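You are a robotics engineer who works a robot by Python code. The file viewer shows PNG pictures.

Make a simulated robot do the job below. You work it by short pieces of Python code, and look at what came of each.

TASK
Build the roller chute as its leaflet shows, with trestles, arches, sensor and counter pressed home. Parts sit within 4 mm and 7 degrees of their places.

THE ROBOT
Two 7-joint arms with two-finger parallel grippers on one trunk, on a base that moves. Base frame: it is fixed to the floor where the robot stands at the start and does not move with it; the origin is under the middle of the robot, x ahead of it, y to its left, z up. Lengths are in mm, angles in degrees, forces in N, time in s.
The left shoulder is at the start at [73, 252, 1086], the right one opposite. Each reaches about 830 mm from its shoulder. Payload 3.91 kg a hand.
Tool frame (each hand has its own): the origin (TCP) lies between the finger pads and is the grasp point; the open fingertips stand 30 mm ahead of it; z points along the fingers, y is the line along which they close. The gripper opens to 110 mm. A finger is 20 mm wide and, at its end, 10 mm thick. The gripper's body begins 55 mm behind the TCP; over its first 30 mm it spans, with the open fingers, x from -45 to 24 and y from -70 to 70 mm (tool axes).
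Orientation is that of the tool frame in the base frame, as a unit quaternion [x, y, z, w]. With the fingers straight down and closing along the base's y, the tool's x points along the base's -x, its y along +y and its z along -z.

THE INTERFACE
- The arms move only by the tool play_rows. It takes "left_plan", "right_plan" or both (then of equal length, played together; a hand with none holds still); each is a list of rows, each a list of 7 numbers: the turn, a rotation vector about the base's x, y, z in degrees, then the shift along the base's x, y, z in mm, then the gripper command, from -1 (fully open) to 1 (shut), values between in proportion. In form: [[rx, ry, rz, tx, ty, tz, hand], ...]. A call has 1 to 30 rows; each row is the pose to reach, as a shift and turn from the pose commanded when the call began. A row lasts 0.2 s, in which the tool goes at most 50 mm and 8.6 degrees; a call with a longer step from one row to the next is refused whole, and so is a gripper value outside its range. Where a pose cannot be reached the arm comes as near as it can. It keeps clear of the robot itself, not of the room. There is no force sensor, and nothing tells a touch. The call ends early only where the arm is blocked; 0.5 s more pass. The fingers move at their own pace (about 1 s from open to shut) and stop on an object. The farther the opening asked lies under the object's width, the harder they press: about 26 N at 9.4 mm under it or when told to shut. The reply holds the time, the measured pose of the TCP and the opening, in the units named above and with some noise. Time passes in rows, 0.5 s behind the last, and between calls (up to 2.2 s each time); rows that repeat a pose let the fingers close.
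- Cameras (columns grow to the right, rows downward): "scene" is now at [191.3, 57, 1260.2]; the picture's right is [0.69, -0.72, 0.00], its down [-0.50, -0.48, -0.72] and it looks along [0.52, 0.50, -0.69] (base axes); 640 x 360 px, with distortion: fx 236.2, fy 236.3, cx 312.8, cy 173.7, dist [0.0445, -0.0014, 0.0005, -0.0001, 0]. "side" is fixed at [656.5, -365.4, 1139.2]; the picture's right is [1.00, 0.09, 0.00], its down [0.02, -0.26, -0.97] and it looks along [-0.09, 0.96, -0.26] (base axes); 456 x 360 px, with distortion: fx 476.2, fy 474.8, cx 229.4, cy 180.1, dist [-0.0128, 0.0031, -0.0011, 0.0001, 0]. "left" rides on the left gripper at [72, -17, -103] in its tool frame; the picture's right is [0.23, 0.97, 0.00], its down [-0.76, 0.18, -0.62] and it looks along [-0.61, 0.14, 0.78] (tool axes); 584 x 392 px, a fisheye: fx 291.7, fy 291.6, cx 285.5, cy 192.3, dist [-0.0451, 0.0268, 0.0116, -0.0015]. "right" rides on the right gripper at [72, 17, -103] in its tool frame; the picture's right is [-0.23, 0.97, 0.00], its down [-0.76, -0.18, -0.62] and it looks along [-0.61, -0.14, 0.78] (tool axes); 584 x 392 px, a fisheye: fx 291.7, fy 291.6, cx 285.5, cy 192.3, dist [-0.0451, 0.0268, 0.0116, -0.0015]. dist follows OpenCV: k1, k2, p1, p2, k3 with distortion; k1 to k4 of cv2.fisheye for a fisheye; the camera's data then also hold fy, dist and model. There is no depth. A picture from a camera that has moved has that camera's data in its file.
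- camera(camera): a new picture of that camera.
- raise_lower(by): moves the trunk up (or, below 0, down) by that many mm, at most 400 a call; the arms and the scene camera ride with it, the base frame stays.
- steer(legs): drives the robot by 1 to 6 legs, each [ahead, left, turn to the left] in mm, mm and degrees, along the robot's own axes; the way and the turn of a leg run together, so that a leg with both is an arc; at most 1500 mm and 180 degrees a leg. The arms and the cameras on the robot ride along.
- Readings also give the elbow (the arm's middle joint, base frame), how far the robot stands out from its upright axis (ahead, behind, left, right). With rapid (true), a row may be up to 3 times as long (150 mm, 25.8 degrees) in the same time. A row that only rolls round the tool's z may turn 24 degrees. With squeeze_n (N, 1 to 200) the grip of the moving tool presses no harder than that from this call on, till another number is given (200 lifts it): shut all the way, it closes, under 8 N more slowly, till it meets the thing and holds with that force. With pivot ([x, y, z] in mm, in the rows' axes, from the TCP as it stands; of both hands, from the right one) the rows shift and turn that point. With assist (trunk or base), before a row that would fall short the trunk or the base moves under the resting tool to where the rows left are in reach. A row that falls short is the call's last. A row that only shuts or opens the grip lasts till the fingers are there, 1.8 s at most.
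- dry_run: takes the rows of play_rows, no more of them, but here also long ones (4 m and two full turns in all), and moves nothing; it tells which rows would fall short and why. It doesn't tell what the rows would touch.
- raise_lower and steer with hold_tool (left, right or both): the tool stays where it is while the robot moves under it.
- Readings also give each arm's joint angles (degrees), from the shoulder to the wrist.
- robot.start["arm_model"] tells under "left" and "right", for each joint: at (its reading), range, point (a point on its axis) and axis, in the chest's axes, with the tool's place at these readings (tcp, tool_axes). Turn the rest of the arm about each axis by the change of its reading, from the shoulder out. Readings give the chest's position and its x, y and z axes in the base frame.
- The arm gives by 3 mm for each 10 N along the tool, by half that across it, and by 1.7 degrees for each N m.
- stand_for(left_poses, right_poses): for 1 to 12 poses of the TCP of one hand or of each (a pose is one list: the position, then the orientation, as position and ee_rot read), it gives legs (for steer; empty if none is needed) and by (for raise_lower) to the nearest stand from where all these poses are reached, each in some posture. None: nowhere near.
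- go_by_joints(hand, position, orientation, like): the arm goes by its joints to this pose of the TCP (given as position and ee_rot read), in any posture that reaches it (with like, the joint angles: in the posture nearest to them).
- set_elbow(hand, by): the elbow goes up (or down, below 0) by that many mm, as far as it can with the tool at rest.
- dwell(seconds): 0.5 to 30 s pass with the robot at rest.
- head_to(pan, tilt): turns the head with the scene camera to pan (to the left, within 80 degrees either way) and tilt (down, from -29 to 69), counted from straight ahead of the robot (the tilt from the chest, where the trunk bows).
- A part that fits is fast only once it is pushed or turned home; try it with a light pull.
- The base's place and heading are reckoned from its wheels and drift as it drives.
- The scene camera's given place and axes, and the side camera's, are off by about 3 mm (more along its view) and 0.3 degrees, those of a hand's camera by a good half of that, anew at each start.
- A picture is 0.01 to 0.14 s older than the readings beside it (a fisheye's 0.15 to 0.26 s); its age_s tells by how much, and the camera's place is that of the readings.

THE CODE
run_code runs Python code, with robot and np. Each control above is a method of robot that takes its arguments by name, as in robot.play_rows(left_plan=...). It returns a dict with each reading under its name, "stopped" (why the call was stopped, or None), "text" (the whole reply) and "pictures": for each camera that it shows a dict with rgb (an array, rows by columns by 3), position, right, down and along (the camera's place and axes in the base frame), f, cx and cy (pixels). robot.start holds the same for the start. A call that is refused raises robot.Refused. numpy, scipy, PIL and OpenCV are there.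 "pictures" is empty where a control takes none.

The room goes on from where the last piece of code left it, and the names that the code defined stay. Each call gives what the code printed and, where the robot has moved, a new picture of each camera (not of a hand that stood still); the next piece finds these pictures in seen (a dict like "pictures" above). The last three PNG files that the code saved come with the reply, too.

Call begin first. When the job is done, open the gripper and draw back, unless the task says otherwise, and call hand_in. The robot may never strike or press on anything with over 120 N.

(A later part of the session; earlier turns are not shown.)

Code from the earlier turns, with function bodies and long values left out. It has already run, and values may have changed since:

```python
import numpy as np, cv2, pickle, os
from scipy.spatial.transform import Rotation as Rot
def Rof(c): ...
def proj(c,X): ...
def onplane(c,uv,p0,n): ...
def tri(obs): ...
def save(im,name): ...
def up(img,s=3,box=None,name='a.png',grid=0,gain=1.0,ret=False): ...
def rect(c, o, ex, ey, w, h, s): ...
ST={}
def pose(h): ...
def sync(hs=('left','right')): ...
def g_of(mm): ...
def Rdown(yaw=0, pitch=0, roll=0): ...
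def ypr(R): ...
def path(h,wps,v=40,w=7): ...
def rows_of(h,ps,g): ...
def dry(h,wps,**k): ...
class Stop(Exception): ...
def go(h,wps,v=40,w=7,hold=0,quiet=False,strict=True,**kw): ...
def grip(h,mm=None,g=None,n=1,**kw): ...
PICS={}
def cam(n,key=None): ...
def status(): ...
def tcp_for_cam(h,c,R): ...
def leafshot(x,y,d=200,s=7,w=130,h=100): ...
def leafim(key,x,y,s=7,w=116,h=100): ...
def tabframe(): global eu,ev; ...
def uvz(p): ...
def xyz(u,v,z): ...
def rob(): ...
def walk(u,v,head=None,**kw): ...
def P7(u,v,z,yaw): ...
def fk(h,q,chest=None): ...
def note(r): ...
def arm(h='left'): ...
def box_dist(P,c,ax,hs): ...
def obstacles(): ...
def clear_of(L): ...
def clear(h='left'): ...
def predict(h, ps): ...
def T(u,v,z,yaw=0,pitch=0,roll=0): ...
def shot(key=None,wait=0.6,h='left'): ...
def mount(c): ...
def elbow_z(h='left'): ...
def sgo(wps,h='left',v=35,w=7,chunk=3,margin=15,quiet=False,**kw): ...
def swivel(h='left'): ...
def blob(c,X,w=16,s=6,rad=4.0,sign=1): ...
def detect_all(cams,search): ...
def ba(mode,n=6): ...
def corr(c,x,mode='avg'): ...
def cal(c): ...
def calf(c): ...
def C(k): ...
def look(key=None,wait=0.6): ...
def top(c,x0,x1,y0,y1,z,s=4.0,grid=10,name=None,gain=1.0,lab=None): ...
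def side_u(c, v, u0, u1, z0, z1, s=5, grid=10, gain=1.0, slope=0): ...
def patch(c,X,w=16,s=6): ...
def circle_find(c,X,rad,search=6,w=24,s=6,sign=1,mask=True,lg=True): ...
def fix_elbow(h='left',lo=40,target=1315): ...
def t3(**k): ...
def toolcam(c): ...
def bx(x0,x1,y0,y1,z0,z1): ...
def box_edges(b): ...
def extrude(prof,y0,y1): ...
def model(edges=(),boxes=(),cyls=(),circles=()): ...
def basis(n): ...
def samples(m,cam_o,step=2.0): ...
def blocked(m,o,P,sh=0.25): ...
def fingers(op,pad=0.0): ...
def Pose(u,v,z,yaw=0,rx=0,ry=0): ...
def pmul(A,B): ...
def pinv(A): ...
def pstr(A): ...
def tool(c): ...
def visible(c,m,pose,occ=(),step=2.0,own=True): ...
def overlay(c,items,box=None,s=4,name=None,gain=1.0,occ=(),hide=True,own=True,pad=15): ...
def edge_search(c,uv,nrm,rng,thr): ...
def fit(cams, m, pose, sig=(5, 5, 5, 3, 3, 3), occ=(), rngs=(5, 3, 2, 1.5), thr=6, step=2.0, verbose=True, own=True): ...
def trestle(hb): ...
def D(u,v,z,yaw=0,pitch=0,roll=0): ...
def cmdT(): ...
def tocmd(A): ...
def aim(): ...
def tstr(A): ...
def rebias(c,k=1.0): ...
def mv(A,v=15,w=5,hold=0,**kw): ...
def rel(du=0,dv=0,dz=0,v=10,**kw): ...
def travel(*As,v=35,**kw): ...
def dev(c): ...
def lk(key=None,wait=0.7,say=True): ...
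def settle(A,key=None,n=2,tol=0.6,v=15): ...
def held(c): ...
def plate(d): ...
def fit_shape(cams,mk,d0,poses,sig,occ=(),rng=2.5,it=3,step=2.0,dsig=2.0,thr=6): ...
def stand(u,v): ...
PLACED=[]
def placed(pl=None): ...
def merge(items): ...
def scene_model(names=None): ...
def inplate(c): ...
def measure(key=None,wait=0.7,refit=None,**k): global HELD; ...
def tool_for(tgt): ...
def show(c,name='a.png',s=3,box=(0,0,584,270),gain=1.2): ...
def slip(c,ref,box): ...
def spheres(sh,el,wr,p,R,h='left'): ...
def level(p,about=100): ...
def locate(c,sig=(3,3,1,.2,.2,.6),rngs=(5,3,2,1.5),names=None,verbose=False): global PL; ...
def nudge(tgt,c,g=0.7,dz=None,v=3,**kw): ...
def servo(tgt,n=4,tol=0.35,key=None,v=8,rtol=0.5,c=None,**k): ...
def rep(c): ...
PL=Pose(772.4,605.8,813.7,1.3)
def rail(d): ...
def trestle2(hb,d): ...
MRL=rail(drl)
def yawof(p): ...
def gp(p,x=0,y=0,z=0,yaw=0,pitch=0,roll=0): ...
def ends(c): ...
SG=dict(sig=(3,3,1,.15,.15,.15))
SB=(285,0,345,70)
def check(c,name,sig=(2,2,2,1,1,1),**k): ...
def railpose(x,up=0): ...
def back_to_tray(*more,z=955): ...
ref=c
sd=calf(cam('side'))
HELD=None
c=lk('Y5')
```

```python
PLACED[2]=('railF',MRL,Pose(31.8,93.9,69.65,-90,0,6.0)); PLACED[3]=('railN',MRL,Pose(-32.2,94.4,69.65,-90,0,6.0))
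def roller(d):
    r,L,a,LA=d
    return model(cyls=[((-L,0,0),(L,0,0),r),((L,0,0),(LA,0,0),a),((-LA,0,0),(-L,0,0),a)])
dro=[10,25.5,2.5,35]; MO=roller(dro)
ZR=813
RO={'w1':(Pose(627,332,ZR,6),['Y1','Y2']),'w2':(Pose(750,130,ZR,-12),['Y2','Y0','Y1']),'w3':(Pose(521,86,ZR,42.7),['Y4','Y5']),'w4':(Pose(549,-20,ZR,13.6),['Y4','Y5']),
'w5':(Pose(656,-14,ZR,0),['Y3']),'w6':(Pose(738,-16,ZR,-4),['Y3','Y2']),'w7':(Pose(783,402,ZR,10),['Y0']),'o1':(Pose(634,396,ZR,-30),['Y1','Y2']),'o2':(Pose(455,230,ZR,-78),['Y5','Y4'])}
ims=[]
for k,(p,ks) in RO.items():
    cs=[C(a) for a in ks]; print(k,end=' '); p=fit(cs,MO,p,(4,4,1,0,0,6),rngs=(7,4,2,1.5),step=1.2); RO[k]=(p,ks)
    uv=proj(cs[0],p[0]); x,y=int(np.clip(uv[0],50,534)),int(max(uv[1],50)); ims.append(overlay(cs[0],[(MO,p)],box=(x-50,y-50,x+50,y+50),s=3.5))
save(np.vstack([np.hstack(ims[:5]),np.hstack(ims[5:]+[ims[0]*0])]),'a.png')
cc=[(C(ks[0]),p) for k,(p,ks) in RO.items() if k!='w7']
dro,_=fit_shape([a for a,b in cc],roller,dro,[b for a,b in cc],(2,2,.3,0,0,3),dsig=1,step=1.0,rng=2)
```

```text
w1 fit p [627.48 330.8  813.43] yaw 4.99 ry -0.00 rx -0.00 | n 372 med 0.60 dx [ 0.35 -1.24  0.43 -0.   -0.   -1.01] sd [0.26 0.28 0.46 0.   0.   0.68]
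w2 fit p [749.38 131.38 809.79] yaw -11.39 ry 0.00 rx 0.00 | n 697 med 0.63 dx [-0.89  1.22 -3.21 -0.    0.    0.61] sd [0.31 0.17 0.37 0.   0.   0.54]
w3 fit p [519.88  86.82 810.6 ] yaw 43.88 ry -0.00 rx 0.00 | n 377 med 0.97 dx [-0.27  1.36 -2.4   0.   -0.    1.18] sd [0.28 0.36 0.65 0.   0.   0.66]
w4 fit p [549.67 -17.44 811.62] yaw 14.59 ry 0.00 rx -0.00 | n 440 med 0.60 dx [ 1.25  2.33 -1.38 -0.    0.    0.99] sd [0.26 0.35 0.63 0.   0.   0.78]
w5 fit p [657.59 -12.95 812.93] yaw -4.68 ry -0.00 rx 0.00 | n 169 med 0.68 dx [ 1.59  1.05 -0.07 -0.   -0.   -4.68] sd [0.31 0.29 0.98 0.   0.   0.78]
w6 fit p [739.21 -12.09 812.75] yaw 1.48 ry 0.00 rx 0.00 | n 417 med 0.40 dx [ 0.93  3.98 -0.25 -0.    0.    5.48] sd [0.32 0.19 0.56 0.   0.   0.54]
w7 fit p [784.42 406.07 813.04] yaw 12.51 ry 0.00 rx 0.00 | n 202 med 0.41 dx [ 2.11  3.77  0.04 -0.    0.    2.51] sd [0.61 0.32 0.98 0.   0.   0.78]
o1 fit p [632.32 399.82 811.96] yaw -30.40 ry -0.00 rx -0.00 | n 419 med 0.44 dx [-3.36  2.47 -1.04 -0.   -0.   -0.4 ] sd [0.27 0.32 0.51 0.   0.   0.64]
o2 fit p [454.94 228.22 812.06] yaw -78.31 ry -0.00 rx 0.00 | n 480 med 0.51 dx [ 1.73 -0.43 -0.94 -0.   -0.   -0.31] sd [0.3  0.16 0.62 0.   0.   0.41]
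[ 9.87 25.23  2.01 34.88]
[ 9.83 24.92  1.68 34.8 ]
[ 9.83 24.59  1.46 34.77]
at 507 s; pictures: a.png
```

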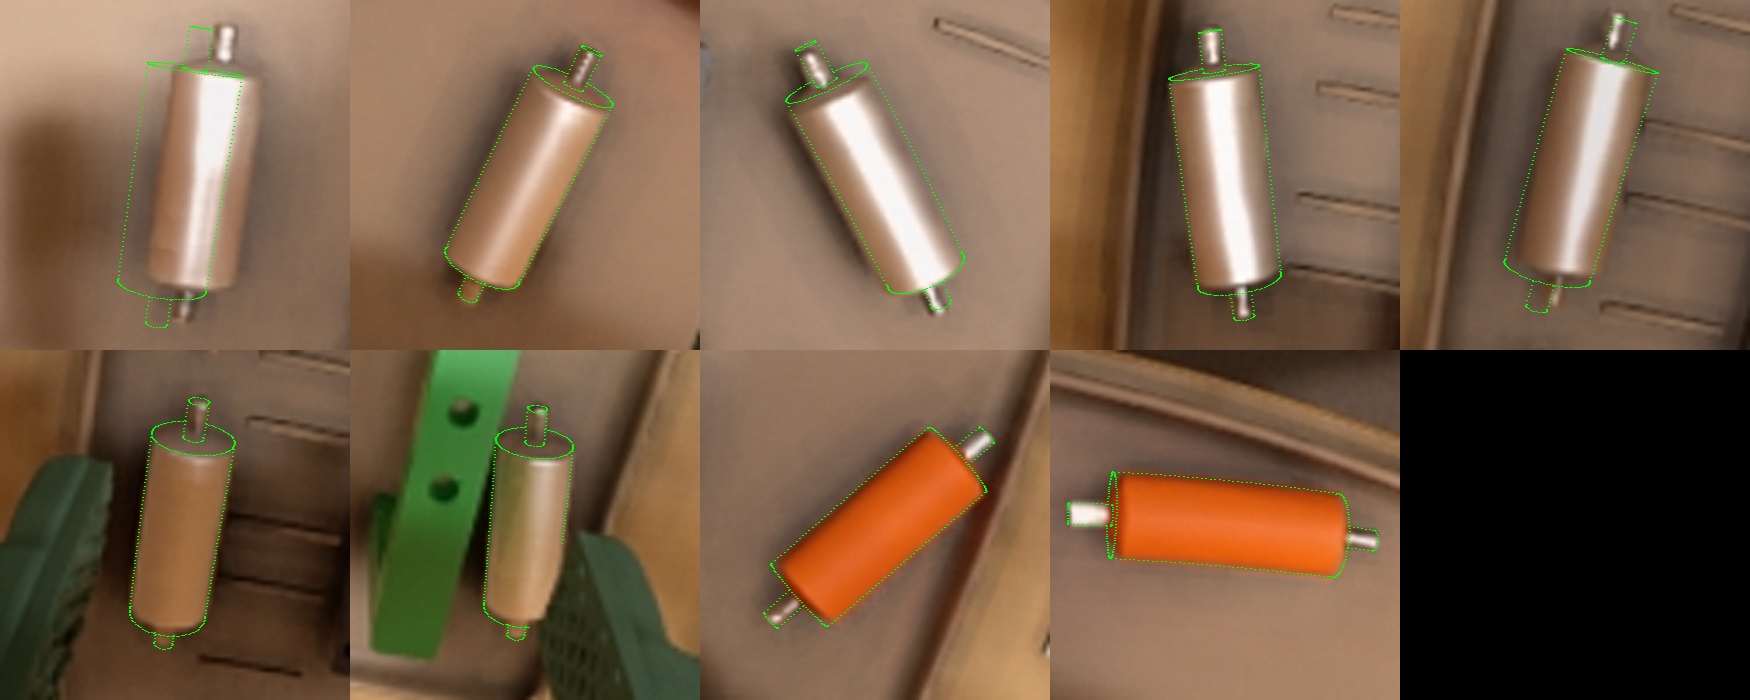

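```python
MO=roller([9.9,25,2.4,35])
LEAN=25
def slotpose(k,up=0):  # k=1 at the blue end; roller x across the plate; leaned about its axis
    r=Pose(-0.2,94.15,69.65,-90,0,6.0); p=r[0]+r[1].apply([(k-5)*28,0,-8.5+up])
    return (p,Rot.from_euler('x',6+LEAN,degrees=True))
GD=26.3
Hro=(np.array([0,0,GD]),Rot.from_euler('ZYX',[180,0,180],degrees=True))
for k in(1,5,9):
    t=pmul(pmul(PL,slotpose(k)),pinv(Hro)); print(k,slotpose(k)[0],tstr(t))
    dry('left',[tocmd(D(700,250,950)),tocmd(D(773,450,940,0,0,15)),tocmd((t[0]+[0,0,40],t[1])),tocmd(t)])
grip('left',34)
p=Pose(627,335,ZR,5)
travel(D(600,270,935,0),gp(p,0,0,GD+45))
c=lk('Z0'); rebias(c); top(c,580,680,290,380,ZR,8,name='a.png');
```

```text
1 [ -0.2  206.42  72.9 ] p [767.77 797.82 909.1 ] ypr [ 1.34 -0.13 30.94]
every row is in reach
5 [-0.2  95.04 61.2 ] p [770.34 686.45 897.51] ypr [ 1.34 -0.13 30.94]
every row is in reach
9 [ -0.2  -16.35  49.49] p [772.92 575.08 885.93] ypr [ 1.34 -0.13 30.94]
every row is in reach
left opening 34.5 pos [413.2, 342.4, 934.7] 
  elbow 1235 -> 1309 swivel 70 -> 51 
  elbow 1252 -> 1310 swivel 60 -> 45 
tcp [629.33 336.81 885.5 ] ypr [ 4.64 -0.14 -0.09] err [-0.07  2.02  3.18] q [3.9, 122.2, -14.4, 134.4, 87.9, -42.3, 112.1] clear [('lamp', 71, 'elbow'), ('leaf', 19, 'fore'), ('stan', 79, 'finger')]
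  tool p [628.72 335.78 885.21] ypr [ 4.68 -0.09  0.23] dev [1.72 0.78 0.91] [ 0.22  0.11 -0.32] open 34.5
at 514 s; pictures: scene, left, side, a.png
```

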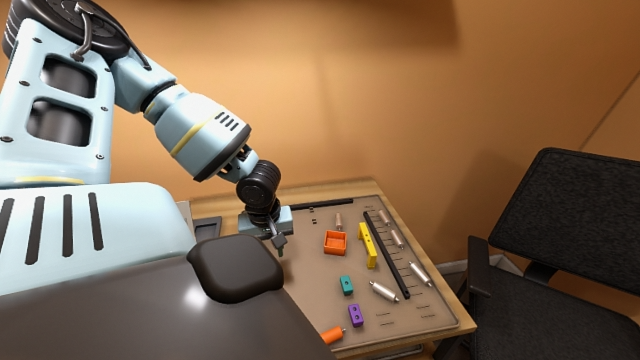

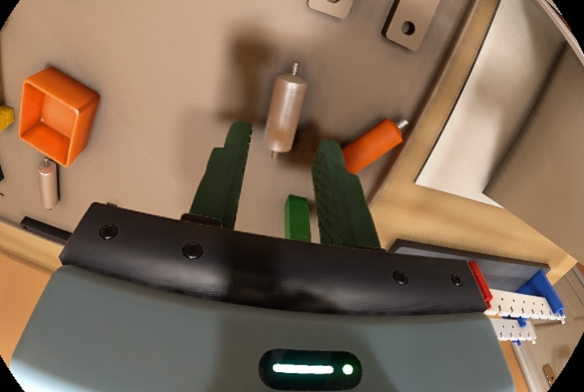

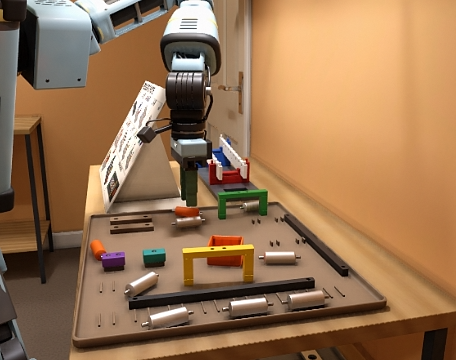

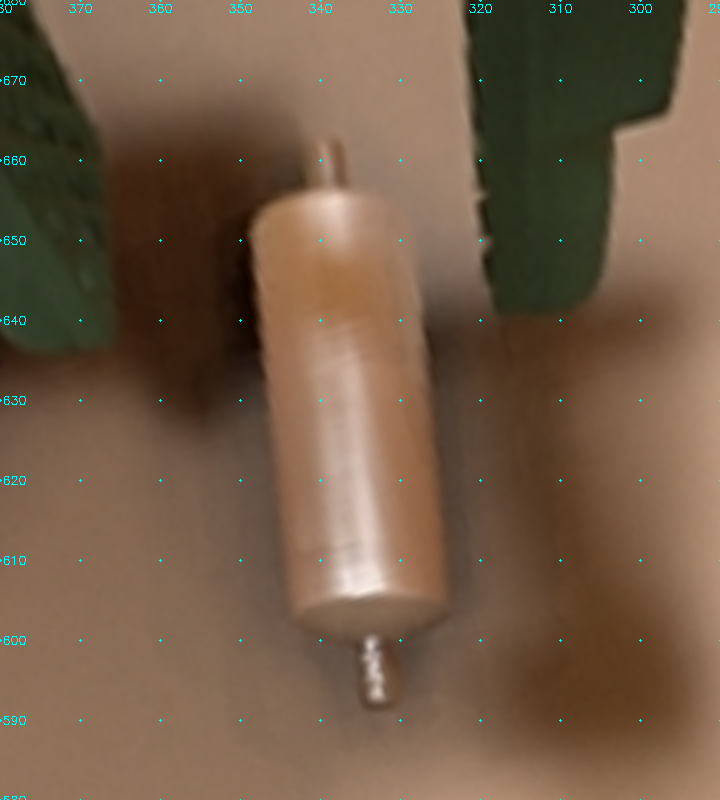

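```python
def elbow_to(sw,zmax=1362):
    s,cz,r,z=swivel(); want=min(cz+r*np.cos(np.radians(sw)),zmax)
    if abs(want-z)>5:
        note(robot.set_elbow(hand='left',by=float(want-z))); print('  elbow',round(z),'->',round(elbow_z()),'swivel',round(s),'->',round(swivel()[0]),clear())
def pre(*As):
    ps=path('left',[tocmd(A) for A in As],20,7); out=predict('left',ps); worst={}
    for q,pts,e,cl in out:
        for k,d in cl.items():
            if k not in worst or d[0]<worst[k][0]: worst[k]=d
    print('  predicted',worst,'q',np.round(out[-1][0]),'err',round(out[-1][2],1)); return min(d[0] for d in worst.values())
print(swivel()); elbow_to(20)
p=Pose(627,336,ZR,5.4); pre(gp(p,0,0,GD))
```

```text
(np.float64(44.19608193111329), np.float64(1107.657916864134), np.float64(272.55804589043663), np.float64(1303.0706647430816))
  elbow 1303 -> 1359 swivel 44 -> 22 {'lamp': (17, 'elbow'), 'leaflet': (46, 'fore'), 'stand': (79, 'finger'), 'wall': (233, 'elbow')}
  predicted {'lamp': (27, 'elbow'), 'leaflet': (25, 'fore'), 'stand': (65, 'body'), 'wall': (210, 'elbow')} q [-16. 139. -14. 131.  76. -19. 131.] err 0.0
at 515 s; pictures: scene, side
```

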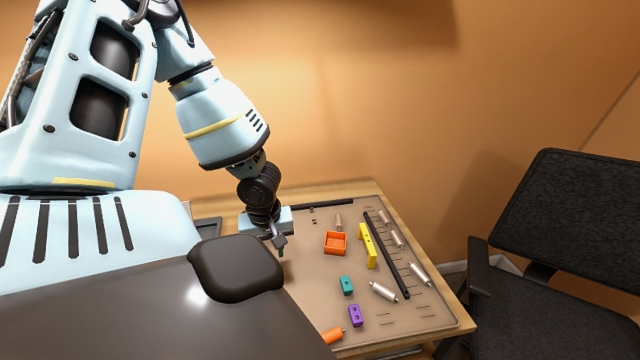

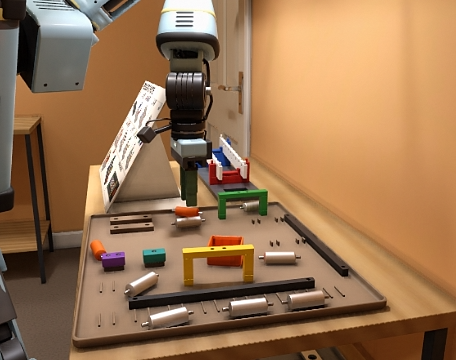

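```python
c=settle(gp(p,0,0,GD+18),n=0,v=14); print(clear())
p=fit(c,MO,p,(1,1,.2,0,0,1),rngs=(2,1.5),step=1.2)
c=settle(gp(p,0,0,GD),'Z1',n=1,v=9); print(clear())
p=fit(c,MO,p,(1,1,.2,0,0,1),rngs=(2,1.5),step=1.2); print(pstr(pmul(pinv(tool(c)),p)))
a=overlay(c,[(MO,p)],box=(220,60,360,220),s=5)
grip('left',g=1,n=2); c=lk('Z2'); ref=c
HELD=(MO,Hro); b=overlay(c,[held(c)],box=(220,60,360,220),s=5)
save(np.hstack([a,b]),'a.png')
```

```text
settled p [627.07 335.25 856.5 ] ypr [ 5.5  -0.04  0.26] dev [ 0.07 -0.75 -0.8 ] [0.26 0.06 0.1 ] n 0
{'lamp': (52, 'elbow'), 'leaflet': (24, 'fore'), 'stand': (75, 'body'), 'wall': (208, 'elbow')}
fit p [627.58 335.72 813.01] yaw 5.68 ry 0.00 rx -0.00 | n 183 med 0.43 dx [ 0.55 -0.33  0.01 -0.    0.    0.28] sd [0.21 0.13 0.2  0.   0.   0.4 ]
  settled p [627.08 335.55 838.85] ypr [ 5.9  -0.04  0.12] dev [-0.5  -0.17 -0.46] [0.12 0.06 0.22] n 0
{'lamp': (69, 'elbow'), 'leaflet': (16, 'fore'), 'stand': (65, 'body'), 'wall': (199, 'elbow')}
fit p [627.27 335.7  813.03] yaw 5.80 ry 0.00 rx 0.00 | n 196 med 0.39 dx [-0.31  0.01  0.02  0.   -0.    0.12] sd [0.17 0.11 0.2  0.   0.   0.32]
p [-0.23  0.07 25.82] yaw -179.89 ry 0.04 rx 179.88
left opening 18.5 pos [485.2, 521.8, 839.6] 
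  tool p [627.06 335.5  838.85] ypr [ 5.91 -0.1   0.14] dev [-0.27 -0.13 -0.23] [0.07 0.09 0.11] open 18.5
at 519 s; pictures: scene, left, side, a.png
```

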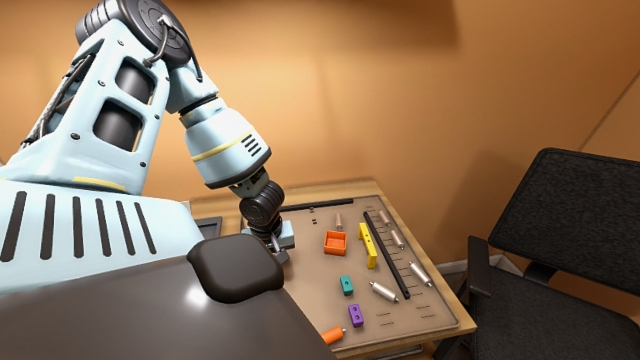

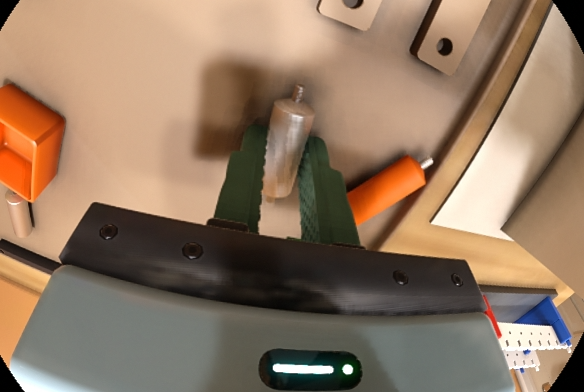

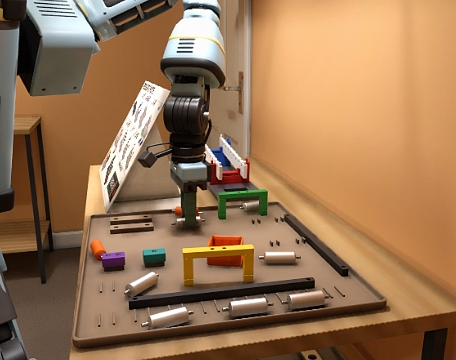

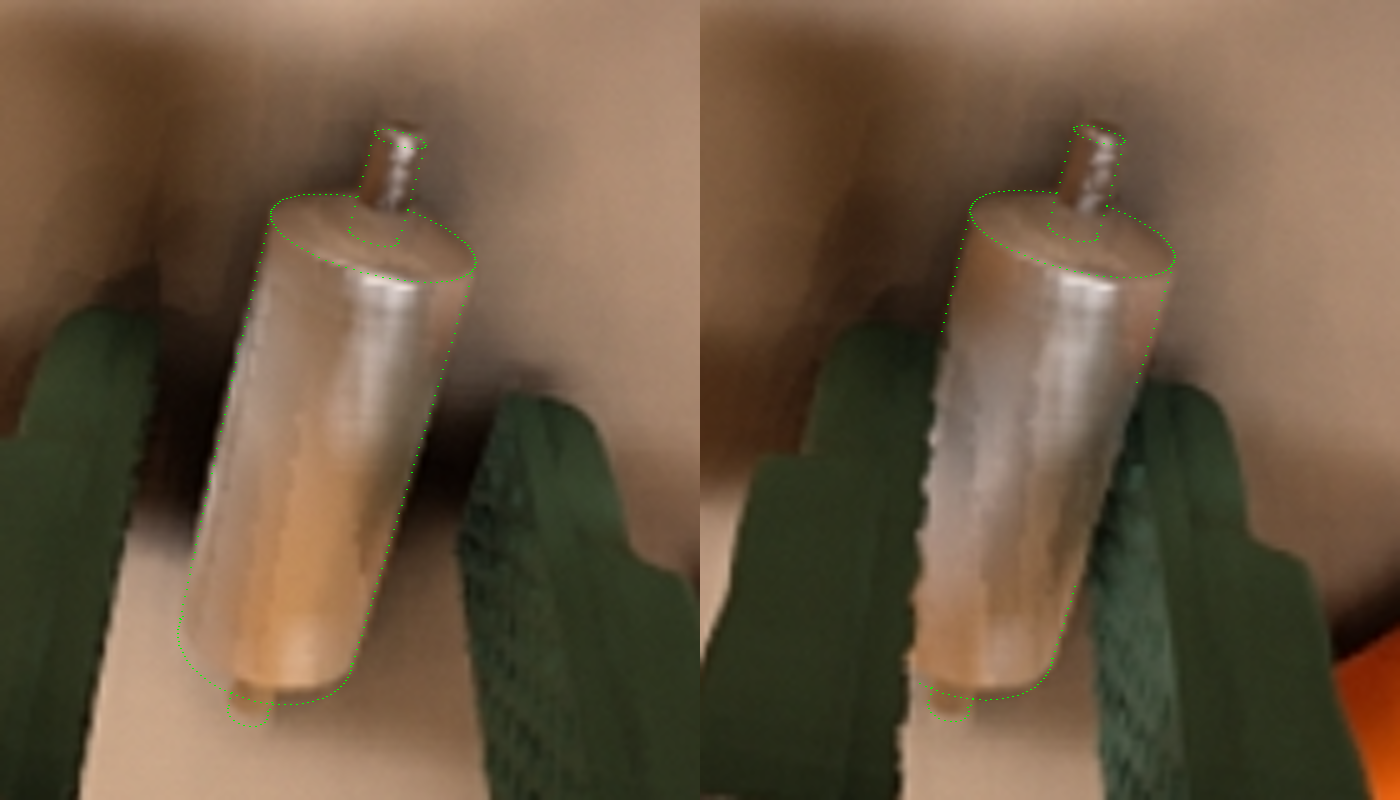

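```python
rel(dz=15,v=5); rel(du=30,dv=-35,dz=15,v=15); c=lk('Z3'); print(slip(c,ref,(266,80,322,135)),clear())
def to_plate(t,z=965,mid=None):
    R=t[1]
    travel(D(735,300,z-10,0),D(773,400,z,1.3,0,15),(np.array([t[0][0],t[0][1],z+5]),R),t,v=32)
def inhand_roller(c,H=None):
    H=H or HELD[1]
    p=fit(c,MO,pmul(tool(c),H),(1.5,.2,.5,0,1,.3),rngs=(3,2,1.5),step=1.2,verbose=False); h=pmul(pinv(tool(c)),p); print('  in hand',pstr(h)); return h
HELD=(MO,(np.array([0,0,25.9]),Hro[1])); inhand_roller(c)
to_plate(tool_for(slotpose(1,40)))
c=look('Z4'); locate(c,(4,4,1,.2,.2,.5),(8,4,2,1.5),verbose=True); rebias(c); print(pstr(inplate(c)),slotpose(1,40)[0]); show(c); inhand_roller(c); print(clear())
```

```text
tool p [656.03 300.19 867.73] ypr [ 5.95 -0.07  0.16] dev [-1.29 -0.44 -1.35] [0.09 0.06 0.15] open 18.5
(array([ 1.  , -0.75]), 0.65) {'lamp': (57, 'elbow'), 'leaflet': (54, 'fore'), 'stand': (113, 'body'), 'wall': (204, 'elbow')}
  in hand p [-0.13  0.07 25.82] yaw -179.94 ry -0.25 rx 180.00
  elbow 1353 -> 1312 swivel 36 -> 49 
  elbow 1348 -> 1318 swivel 37 -> 47 
tcp [765.79 793.42 947.8 ] ypr [ 1.48 -0.26 30.69] err [-3.05  0.06  1.52] q [58.4, 132.4, -92.8, 99.9, 93.1, -55.4, 34.8] clear [('lamp', 26, 'elbow'), ('leaf', 39, 'cam')]
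fit p [771.79 605.49 814.26] yaw 1.42 ry 0.34 rx -0.02 | n 1022 med 0.25 dx [-0.46  0.61  0.51 -0.02  0.34  0.08] sd [0.15 0.12 0.29 0.1  0.09 0.05]
p [ -1.86 200.43 111.69] yaw 0.09 ry -0.07 rx 30.67 [ -0.2  202.24 112.68]
  in hand p [-0.31  0.05 25.83] yaw -179.94 ry -0.04 rx 180.00
{'lamp': (88, 'elbow'), 'leaflet': (47, 'cam'), 'stand': (108, 'finger'), 'wall': (120, 'fore')}
at 534 s; pictures: scene, left, side, a.png
```

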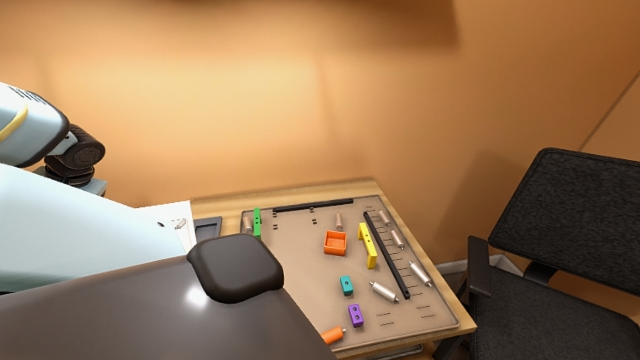

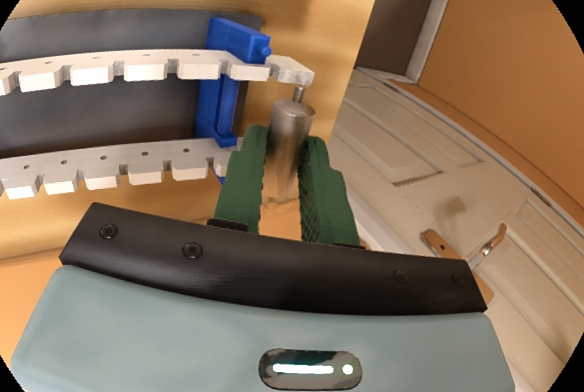

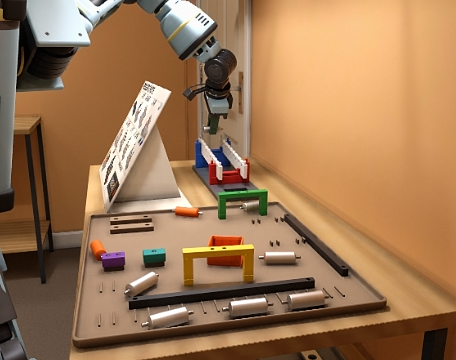

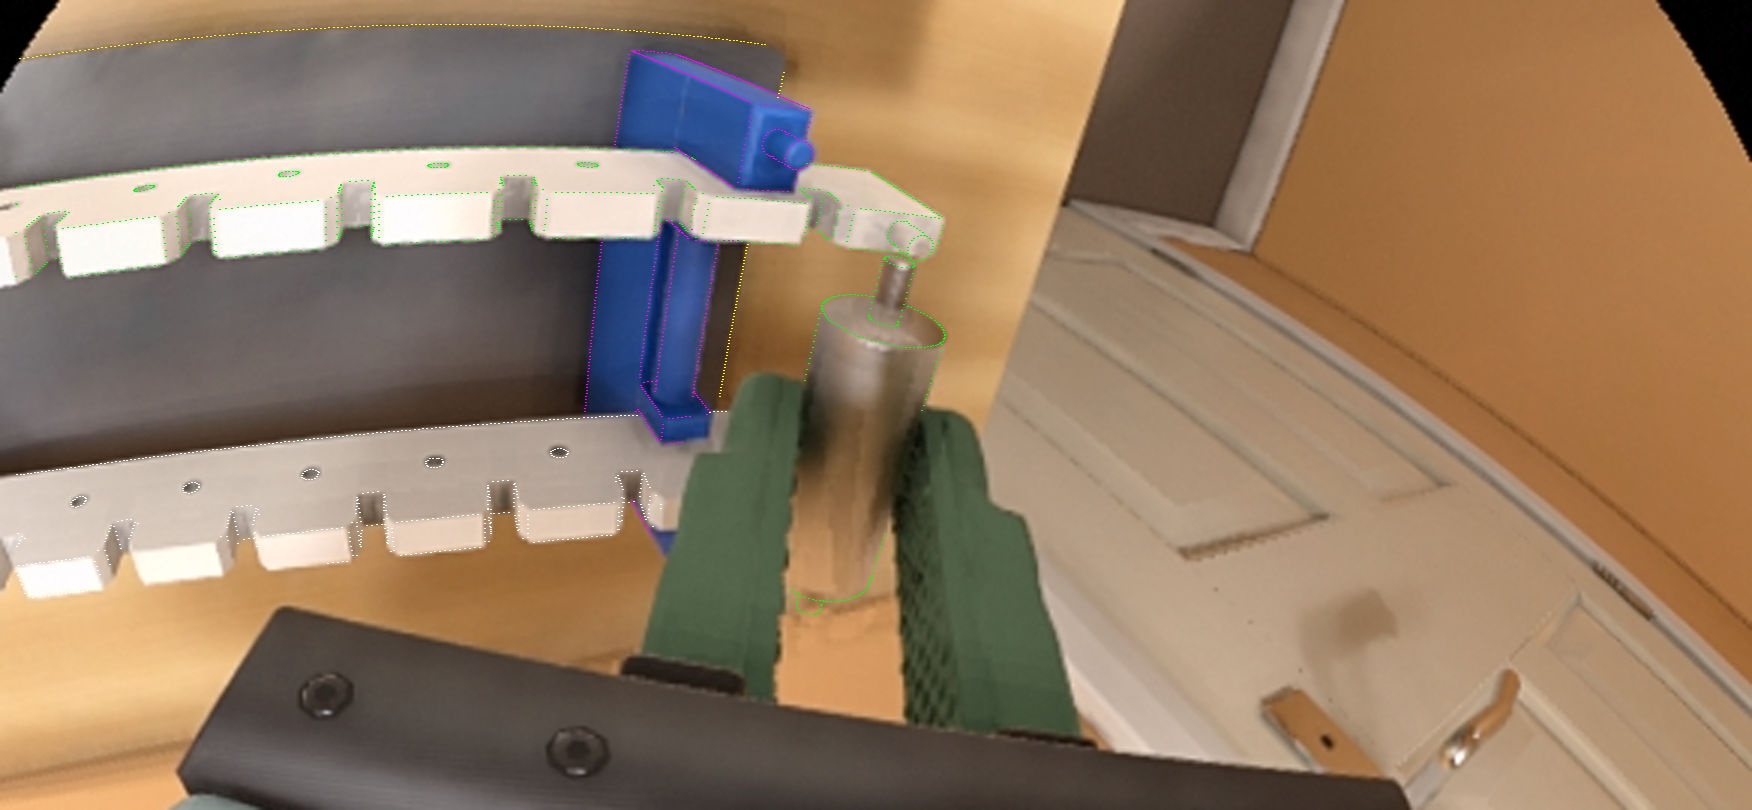

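```python
def along_normal(d,v=3,**kw):
    n=PL[1].apply(Rot.from_euler('x',6,degrees=True).apply([0,0,1])); rel(*(n*d),v=v,**kw)
def slot_err(c,k):
    d=Rot.from_euler('x',6,degrees=True).inv().apply(inplate(c)[0]-slotpose(k)[0]); print('     slot',k,'across %.2f along %.2f up %.2f'%tuple(d)); return d
SR=dict(sig=(3,3,1,.2,.2,.3))
c=servo(slotpose(1,14),n=3,tol=0.5,rtol=0.7,**SR); slot_err(c,1)
along_normal(-7); c=measure(**SR); slot_err(c,1); inhand_roller(c)
along_normal(-5); c=measure(**SR); slot_err(c,1); inhand_roller(c); print(clear())
show(c,box=(180,0,400,220),s=5);
```

```text
part in plate: p [  0.08 205.43  88.11] yaw 0.12 ry -0.11 rx 31.29 | plate [772.1 605.8 813.1] 1.31 | cmd z 921.3 open 18.5
  part in plate: p [  0.15 205.57  86.02] yaw 0.12 ry 0.16 rx 31.14 | plate [772.9 605.6 813.5] 1.26 | cmd z 920.1 open 18.5
     slot 1 across 0.35 along 0.52 up 13.13
  part in plate: p [ -0.11 205.99  79.71] yaw 0.10 ry -0.05 rx 31.08 | plate [773.2 605.2 813.2] 1.38 | cmd z 913.1 open 18.5
     slot 1 across 0.09 along 0.28 up 6.82
  in hand p [ 0.04  0.09 26.1 ] yaw -179.98 ry -1.06 rx 180.00
  part in plate: p [  0.04 206.74  74.34] yaw 0.14 ry -0.03 rx 31.16 | plate [772.5 605.3 813.1] 1.29 | cmd z 908.1 open 18.5
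     slot 1 across 0.24 along 0.47 up 1.39
  in hand p [-0.15  0.08 26.03] yaw -179.98 ry -0.16 rx 180.00
{'lamp': (94, 'elbow'), 'leaflet': (57, 'fore'), 'stand': (100, 'finger'), 'wall': (118, 'fore')}
at 540 s; pictures: scene, left, side, a.png
```

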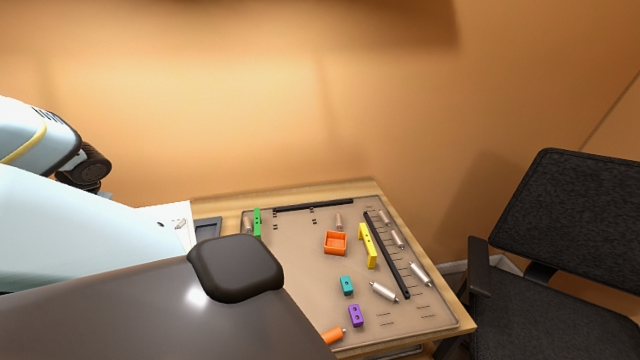

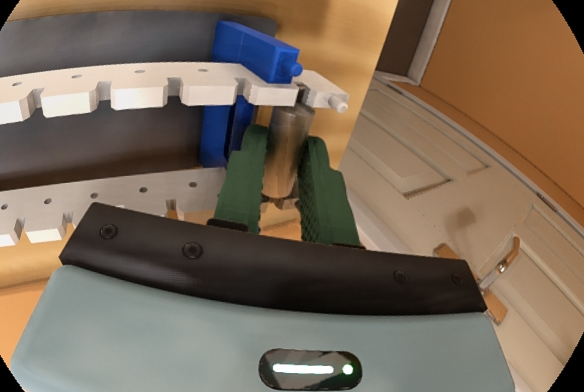

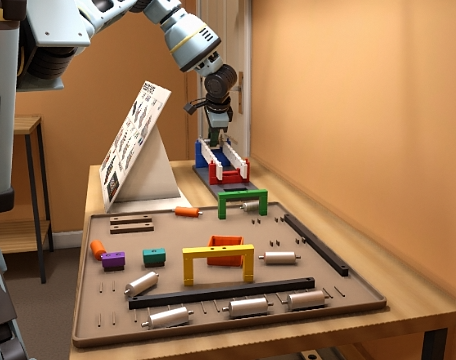

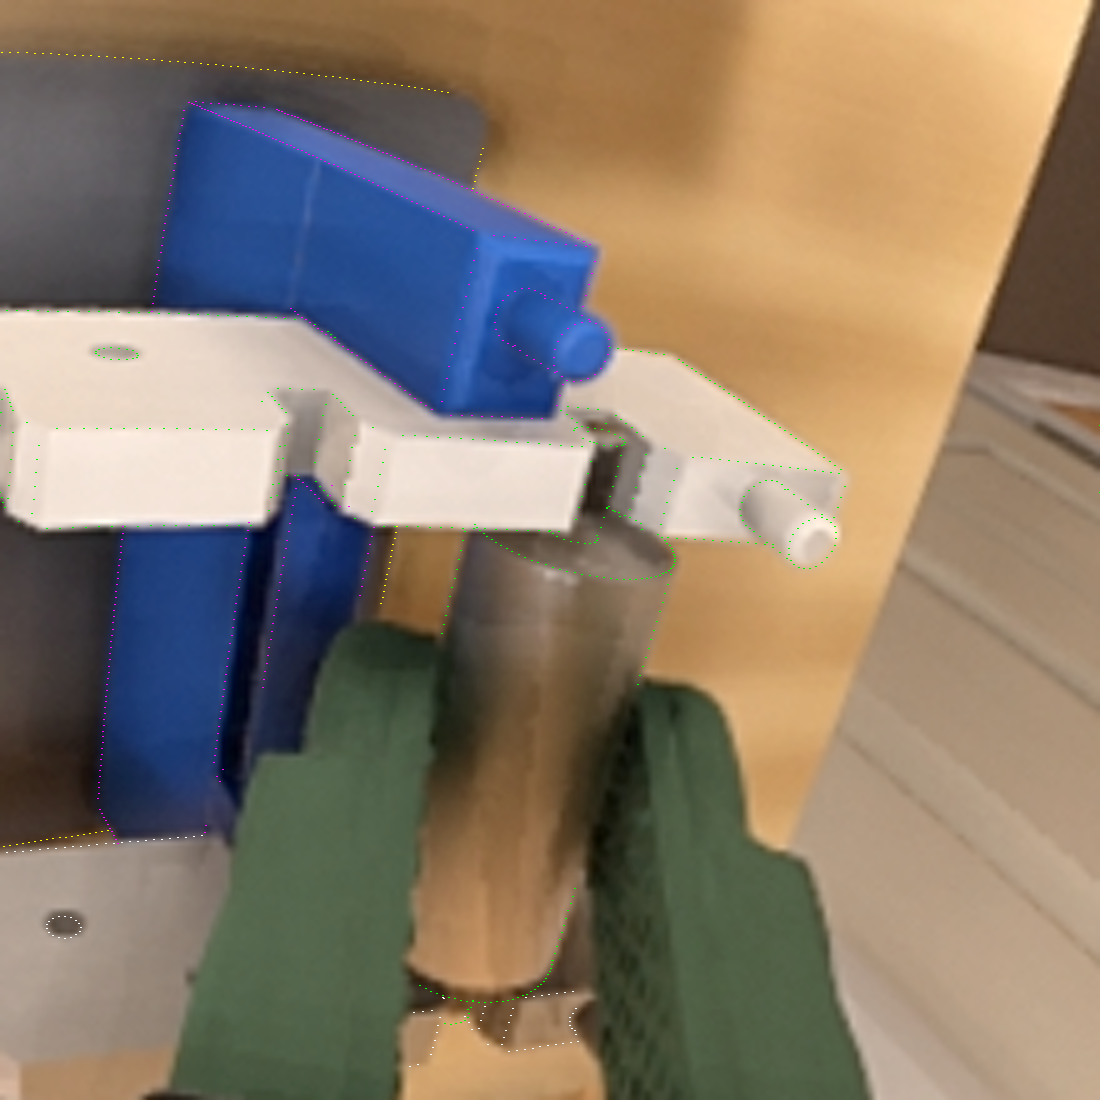

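```python
def retreat(d,v=6):
    A=aim(); rel(*(-d*A[1].apply([0,0,1])),v=v)
def release_roller(k,op=25):
    global HELD
    grip('left',op); HELD=None; retreat(18); rel(dz=30,v=15)
    PLACED.append((f'ro{k}',MO,slotpose(k)))
    c=measure(names=STRUCT,**SR); check(c,f'ro{k}',(2,1,1,0,1,1),step=1.2,rngs=(3,2,1.5)); return c
STRUCT=['red','blue','railF','railN']; SR['names']=STRUCT
def release_roller(k,op=25):
    global HELD
    grip('left',op); HELD=None; retreat(18); rel(dz=30,v=15)
    PLACED.append((f'ro{k}',MO,slotpose(k)))
    c=measure(**SR); check(c,f'ro{k}',(2,1,1,0,1,1),step=1.2,rngs=(3,2,1.5)); return c
c=release_roller(1); show(c,box=(130,0,400,220),s=4)
def from_plate(*more,z=960):
    A=aim(); travel((np.array([A[0][0],A[0][1],max(z,A[0][2])]),A[1]),D(773,420,z,0,0,10),D(750,310,z-5,0),*more,v=32)
def hover_roller(p,h=45,name='b.png',op=34,yawadd=0):
    grip('left',op); travel(gp(p,0,0,GD+h,yawadd)); c=lk(); rebias(c)
    q=fit(c,MO,p,(2,2,.2,0,0,2),rngs=(3,2,1.5),step=1.2); uv=proj(c,q[0]); x,y=int(uv[0]),int(max(uv[1],70))
    a=overlay(c,[(MO,q)],box=(x-60,y-70,x+60,y+70),s=5,gain=1.3); u0,v0=np.round(q[0][:2]/10)*10
    b=top(c,u0-50,u0+50,v0-50,v0+50,ZR,7,gain=1.3); save(np.hstack([a,b]),name); return q
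from_plate()
p=hover_roller(RO['w2'][0][0]*[1,1,0]+[0,0,ZR] if False else Pose(749.4,131.4,ZR,-11.4))
```

```text
left opening 24.4 pos [468.7, 1005.9, 909.2] 
  part in plate: - | plate [772.7 605.8 814.1] 1.41 | cmd z 953.5 open 24.4
   ro1 p [  0.01 206.69  73.24] yaw -0.03 ry 0.21 rx 31.00 | off [0.21 0.27 0.34]
  elbow 1227 -> 1311 swivel 72 -> 50 
tcp [750.85 308.94 954.1 ] ypr [-0.01  0.17  0.32] err [-0.31  0.16  1.32] q [10.4, 117.2, -7.7, 110.7, 108.8, -60.2, 77.3] clear [('lamp', 76, 'elbow'), ('leaf', 38, 'cam')]
left opening 33.3 pos [610.2, 536.0, 954.2] 
tcp [749.69 130.18 882.3 ] ypr [-11.68  -0.1    0.24] err [-0.88  0.    0.22] q [-40.2, 136.1, 31.3, 82.6, 117.9, -55.0, 68.7] clear []
  tool p [749.16 130.27 881.95] ypr [-11.66  -0.07   0.22] dev [-0.24 -1.13 -2.35] [ 0.23  0.03 -0.26] open 33.3
fit p [750.69 130.41 813.  ] yaw -11.19 ry 0.00 rx 0.00 | n 217 med 0.39 dx [ 1.46 -0.72 -0.   -0.    0.    0.21] sd [0.2  0.17 0.2  0.   0.   0.51]
at 556 s; pictures: scene, left, side, a.png, b.png
```

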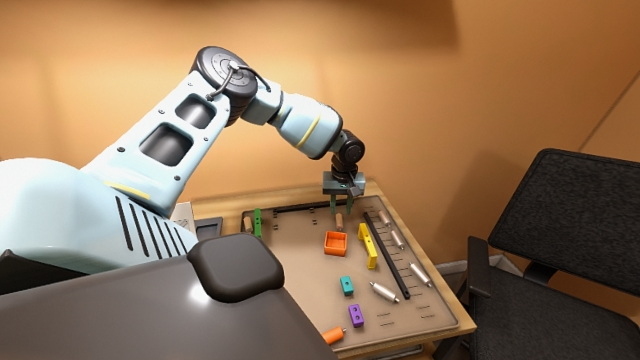

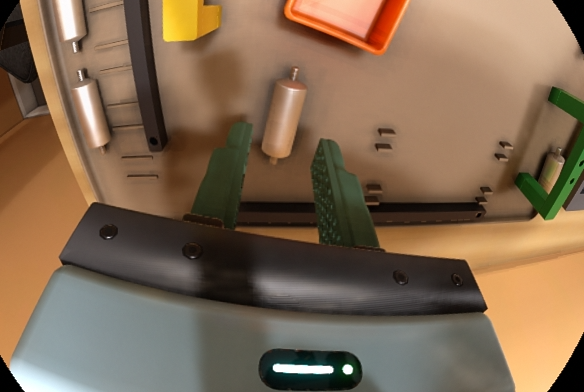

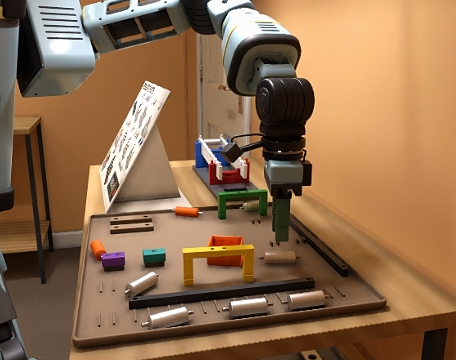

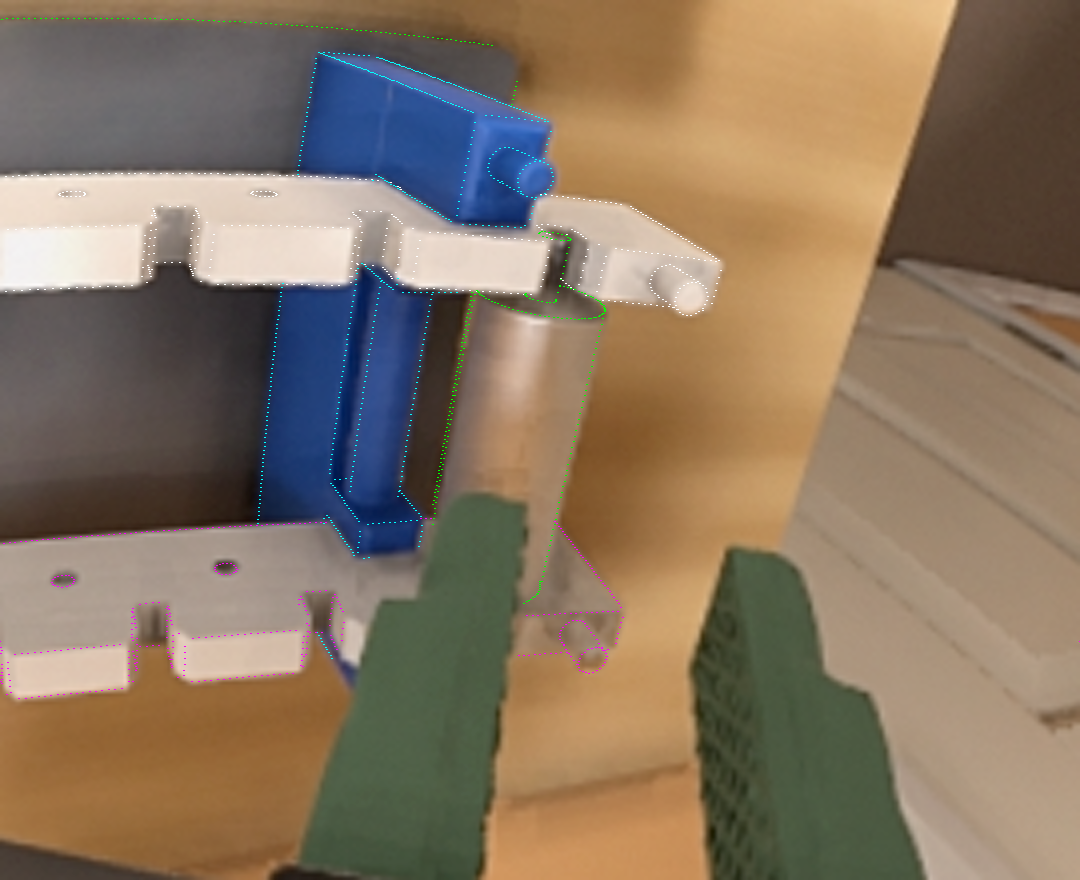

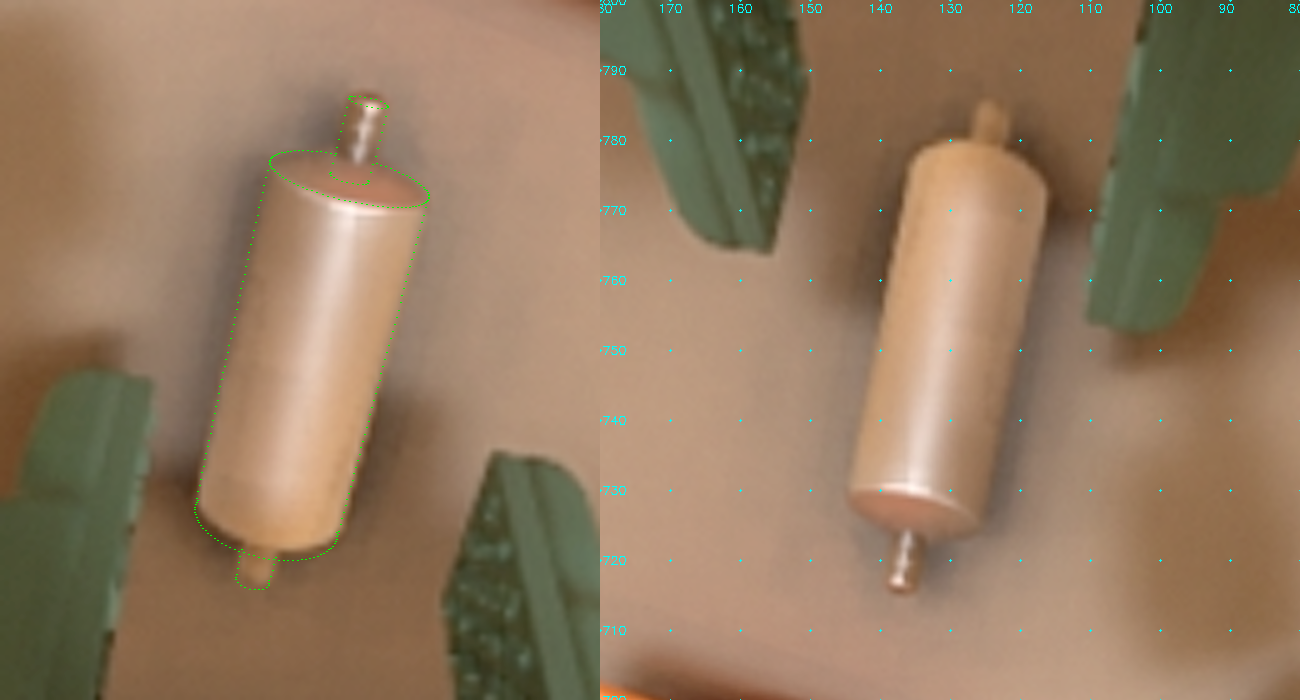

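```python
def pick_roller(p,gd=GD,yawadd=0,lift=((0,0,15),(0,0,25)),name='b.png'):
    global HELD
    c=settle(gp(p,0,0,gd+15,yawadd),n=0,v=15); p=fit(c,MO,p,(1,1,.2,0,0,1),rngs=(2,1.5),step=1.2)
    c=settle(gp(p,0,0,gd,yawadd),n=0,v=8); p=fit(c,MO,p,(1,1,.2,0,0,1),rngs=(2,1.5),step=1.2)
    h=pmul(pinv(tool(c)),p); print('  before closing',pstr(h),clear())
    if abs(h[0][1])>2.5 or abs(h[0][0])>3 or abs(h[0][2]-gd)>1.3:
        c=settle(gp(p,0,0,gd,yawadd),n=0,v=4); p=fit(c,MO,p,(1,1,.2,0,0,1),rngs=(2,1.5),step=1.2); h=pmul(pinv(tool(c)),p); print('  again',pstr(h))
    grip('left',g=1,n=2)
    if not 17.5<ST['left_opening']<20: raise Stop('opening')
    HELD=(MO,(np.array([h[0][0],0,h[0][2]]),Hro[1]))
    for d in lift: rel(*d,v=5 if d is lift[0] else 15)
    c=lk(); h=inhand_roller(c); HELD=(MO,(h[0]*[1,0,1],Hro[1])); overlay(c,[held(c)],box=(220,60,360,220),s=4,name=name,gain=1.2)
    if not 17.5<c['open']<20: raise Stop('lost')
def place_roller(k,upf=2.3):
    to_plate(tool_for(slotpose(k,40)))
    c=look(); locate(c,(4,4,1,.2,.2,.5),(8,4,2,1.5),names=STRUCT); rebias(c); slot_err(c,k); h=inhand_roller(c)
    if np.linalg.norm(h[0]-HELD[1][0])>1.5: raise Stop('moved in hand')
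    c=servo(slotpose(k,14),n=3,tol=0.6,rtol=0.7,**SR); d=slot_err(c,k)
    if abs(d[0])>1.2 or abs(d[1])>0.9: raise Stop('align')
    along_normal(7.5-d[2]); c=measure(**SR); d=slot_err(c,k)
    if abs(d[1])>1.0 or abs(d[2]-7.5)>2: raise Stop('entry')
    along_normal(upf-d[2]); c=measure(**SR); d=slot_err(c,k); h=inhand_roller(c); print(clear())
    show(c,box=(180,0,420,220),s=4.5)
    if np.linalg.norm(h[0]-HELD[1][0])>1.5 or abs(d[2]-upf)>1.5: raise Stop('check')
    return c
pick_roller(p); c=place_roller(2)
```

```text
settled p [750.51 130.6  856.11] ypr [-11.16   0.39  -0.23] dev [-0.18  0.2   1.81] [-0.3  -0.34  0.03] n 0
fit p [751.11 130.92 812.98] yaw -11.17 ry 0.00 rx 0.00 | n 216 med 0.46 dx [ 0.32  0.59 -0.02 -0.    0.    0.02] sd [0.21 0.13 0.2  0.   0.   0.37]
  settled p [750.42 131.48 840.79] ypr [-11.21  -0.12  -0.32] dev [-0.69  0.56  1.51] [-0.29  0.18 -0.04] n 0
fit p [750.82 130.6  812.98] yaw -11.17 ry 0.00 rx -0.00 | n 215 med 0.49 dx [-0.22 -0.37  0.   -0.   -0.   -0.  ] sd [0.19 0.12 0.2  0.   0.   0.35]
  before closing p [-0.63 -0.63 27.81] yaw 179.96 ry 0.12 rx -179.68 {'lamp': (160, 'elbow'), 'leaflet': (79, 'upper'), 'stand': (249, 'upper'), 'wall': (140, 'body')}
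  settled p [749.35 131.5  839.74] ypr [-11.24  -0.13   0.25] dev [-1.47  0.9   0.46] [ 0.27  0.08 -0.07] n 0
fit p [750.56 130.69 813.01] yaw -11.42 ry 0.00 rx -0.00 | n 186 med 0.45 dx [-0.28  0.03  0.03 -0.    0.   -0.25] sd [0.18 0.13 0.2  0.   0.   0.35]
  again p [-1.4  -0.68 26.73] yaw -179.82 ry 0.13 rx 179.75
left opening 18.6 pos [666.4, 367.0, 840.6] 
  tool p [750.59 131.35 878.99] ypr [-11.17  -0.08   0.24] dev [ 0.51  0.3  -0.52] [ 0.12 -0.    0.04] open 18.6
  in hand p [-0.72  0.08 26.93] yaw -179.99 ry -0.94 rx 180.00
  elbow 1235 -> 1270 swivel 47 -> 29 
  elbow 1353 -> 1312 swivel 35 -> 48 
  elbow 1347 -> 1321 swivel 37 -> 46 
tcp [768.96 766.87 946.7 ] ypr [ 1.66 -0.06 30.88] err [-2.06  1.62  1.44] q [55.8, 131.8, -88.9, 102.7, 92.7, -56.8, 39.3] clear [('lamp', 26, 'elbow'), ('leaf', 40, 'cam')]
     slot 2 across 0.13 along -0.37 up 40.47
  in hand p [-0.71  0.06 26.91] yaw -179.93 ry -0.17 rx 180.00
  part in plate: p [  0.44 177.06  84.69] yaw -0.20 ry 0.31 rx 30.94 | plate [771.9 605.6 813.7] 1.28 | cmd z 918.9 open 18.6
  part in plate: p [  0.43 177.08  83.8 ] yaw -0.20 ry 0.37 rx 30.91 | plate [772.3 605.9 813.3] 1.45 | cmd z 918.2 open 18.6
  part in plate: p [ -0.48 177.44  83.38] yaw -0.22 ry 0.45 rx 30.92 | plate [773.  605.5 813.8] 1.39 | cmd z 918.3 open 18.6
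     slot 2 across -0.28 along 0.27 up 13.45
  part in plate: p [ -0.38 178.14  77.4 ] yaw -0.17 ry 0.32 rx 31.00 | plate [772.6 606.4 812.7] 1.34 | cmd z 912.3 open 18.6
     slot 2 across -0.18 along 0.34 up 7.43
  part in plate: p [ -0.15 178.28  72.67] yaw -0.30 ry 0.29 rx 30.89 | plate [772.1 605.4 813.3] 1.37 | cmd z 907.2 open 18.6
     slot 2 across 0.05 along -0.02 up 2.71
  in hand p [-0.66  0.08 27.06] yaw -179.96 ry -0.55 rx 180.00
{'lamp': (88, 'elbow'), 'leaflet': (57, 'fore'), 'stand': (97, 'finger'), 'wall': (118, 'fore')}
at 584 s; pictures: scene, left, side, b.png, a.png
```

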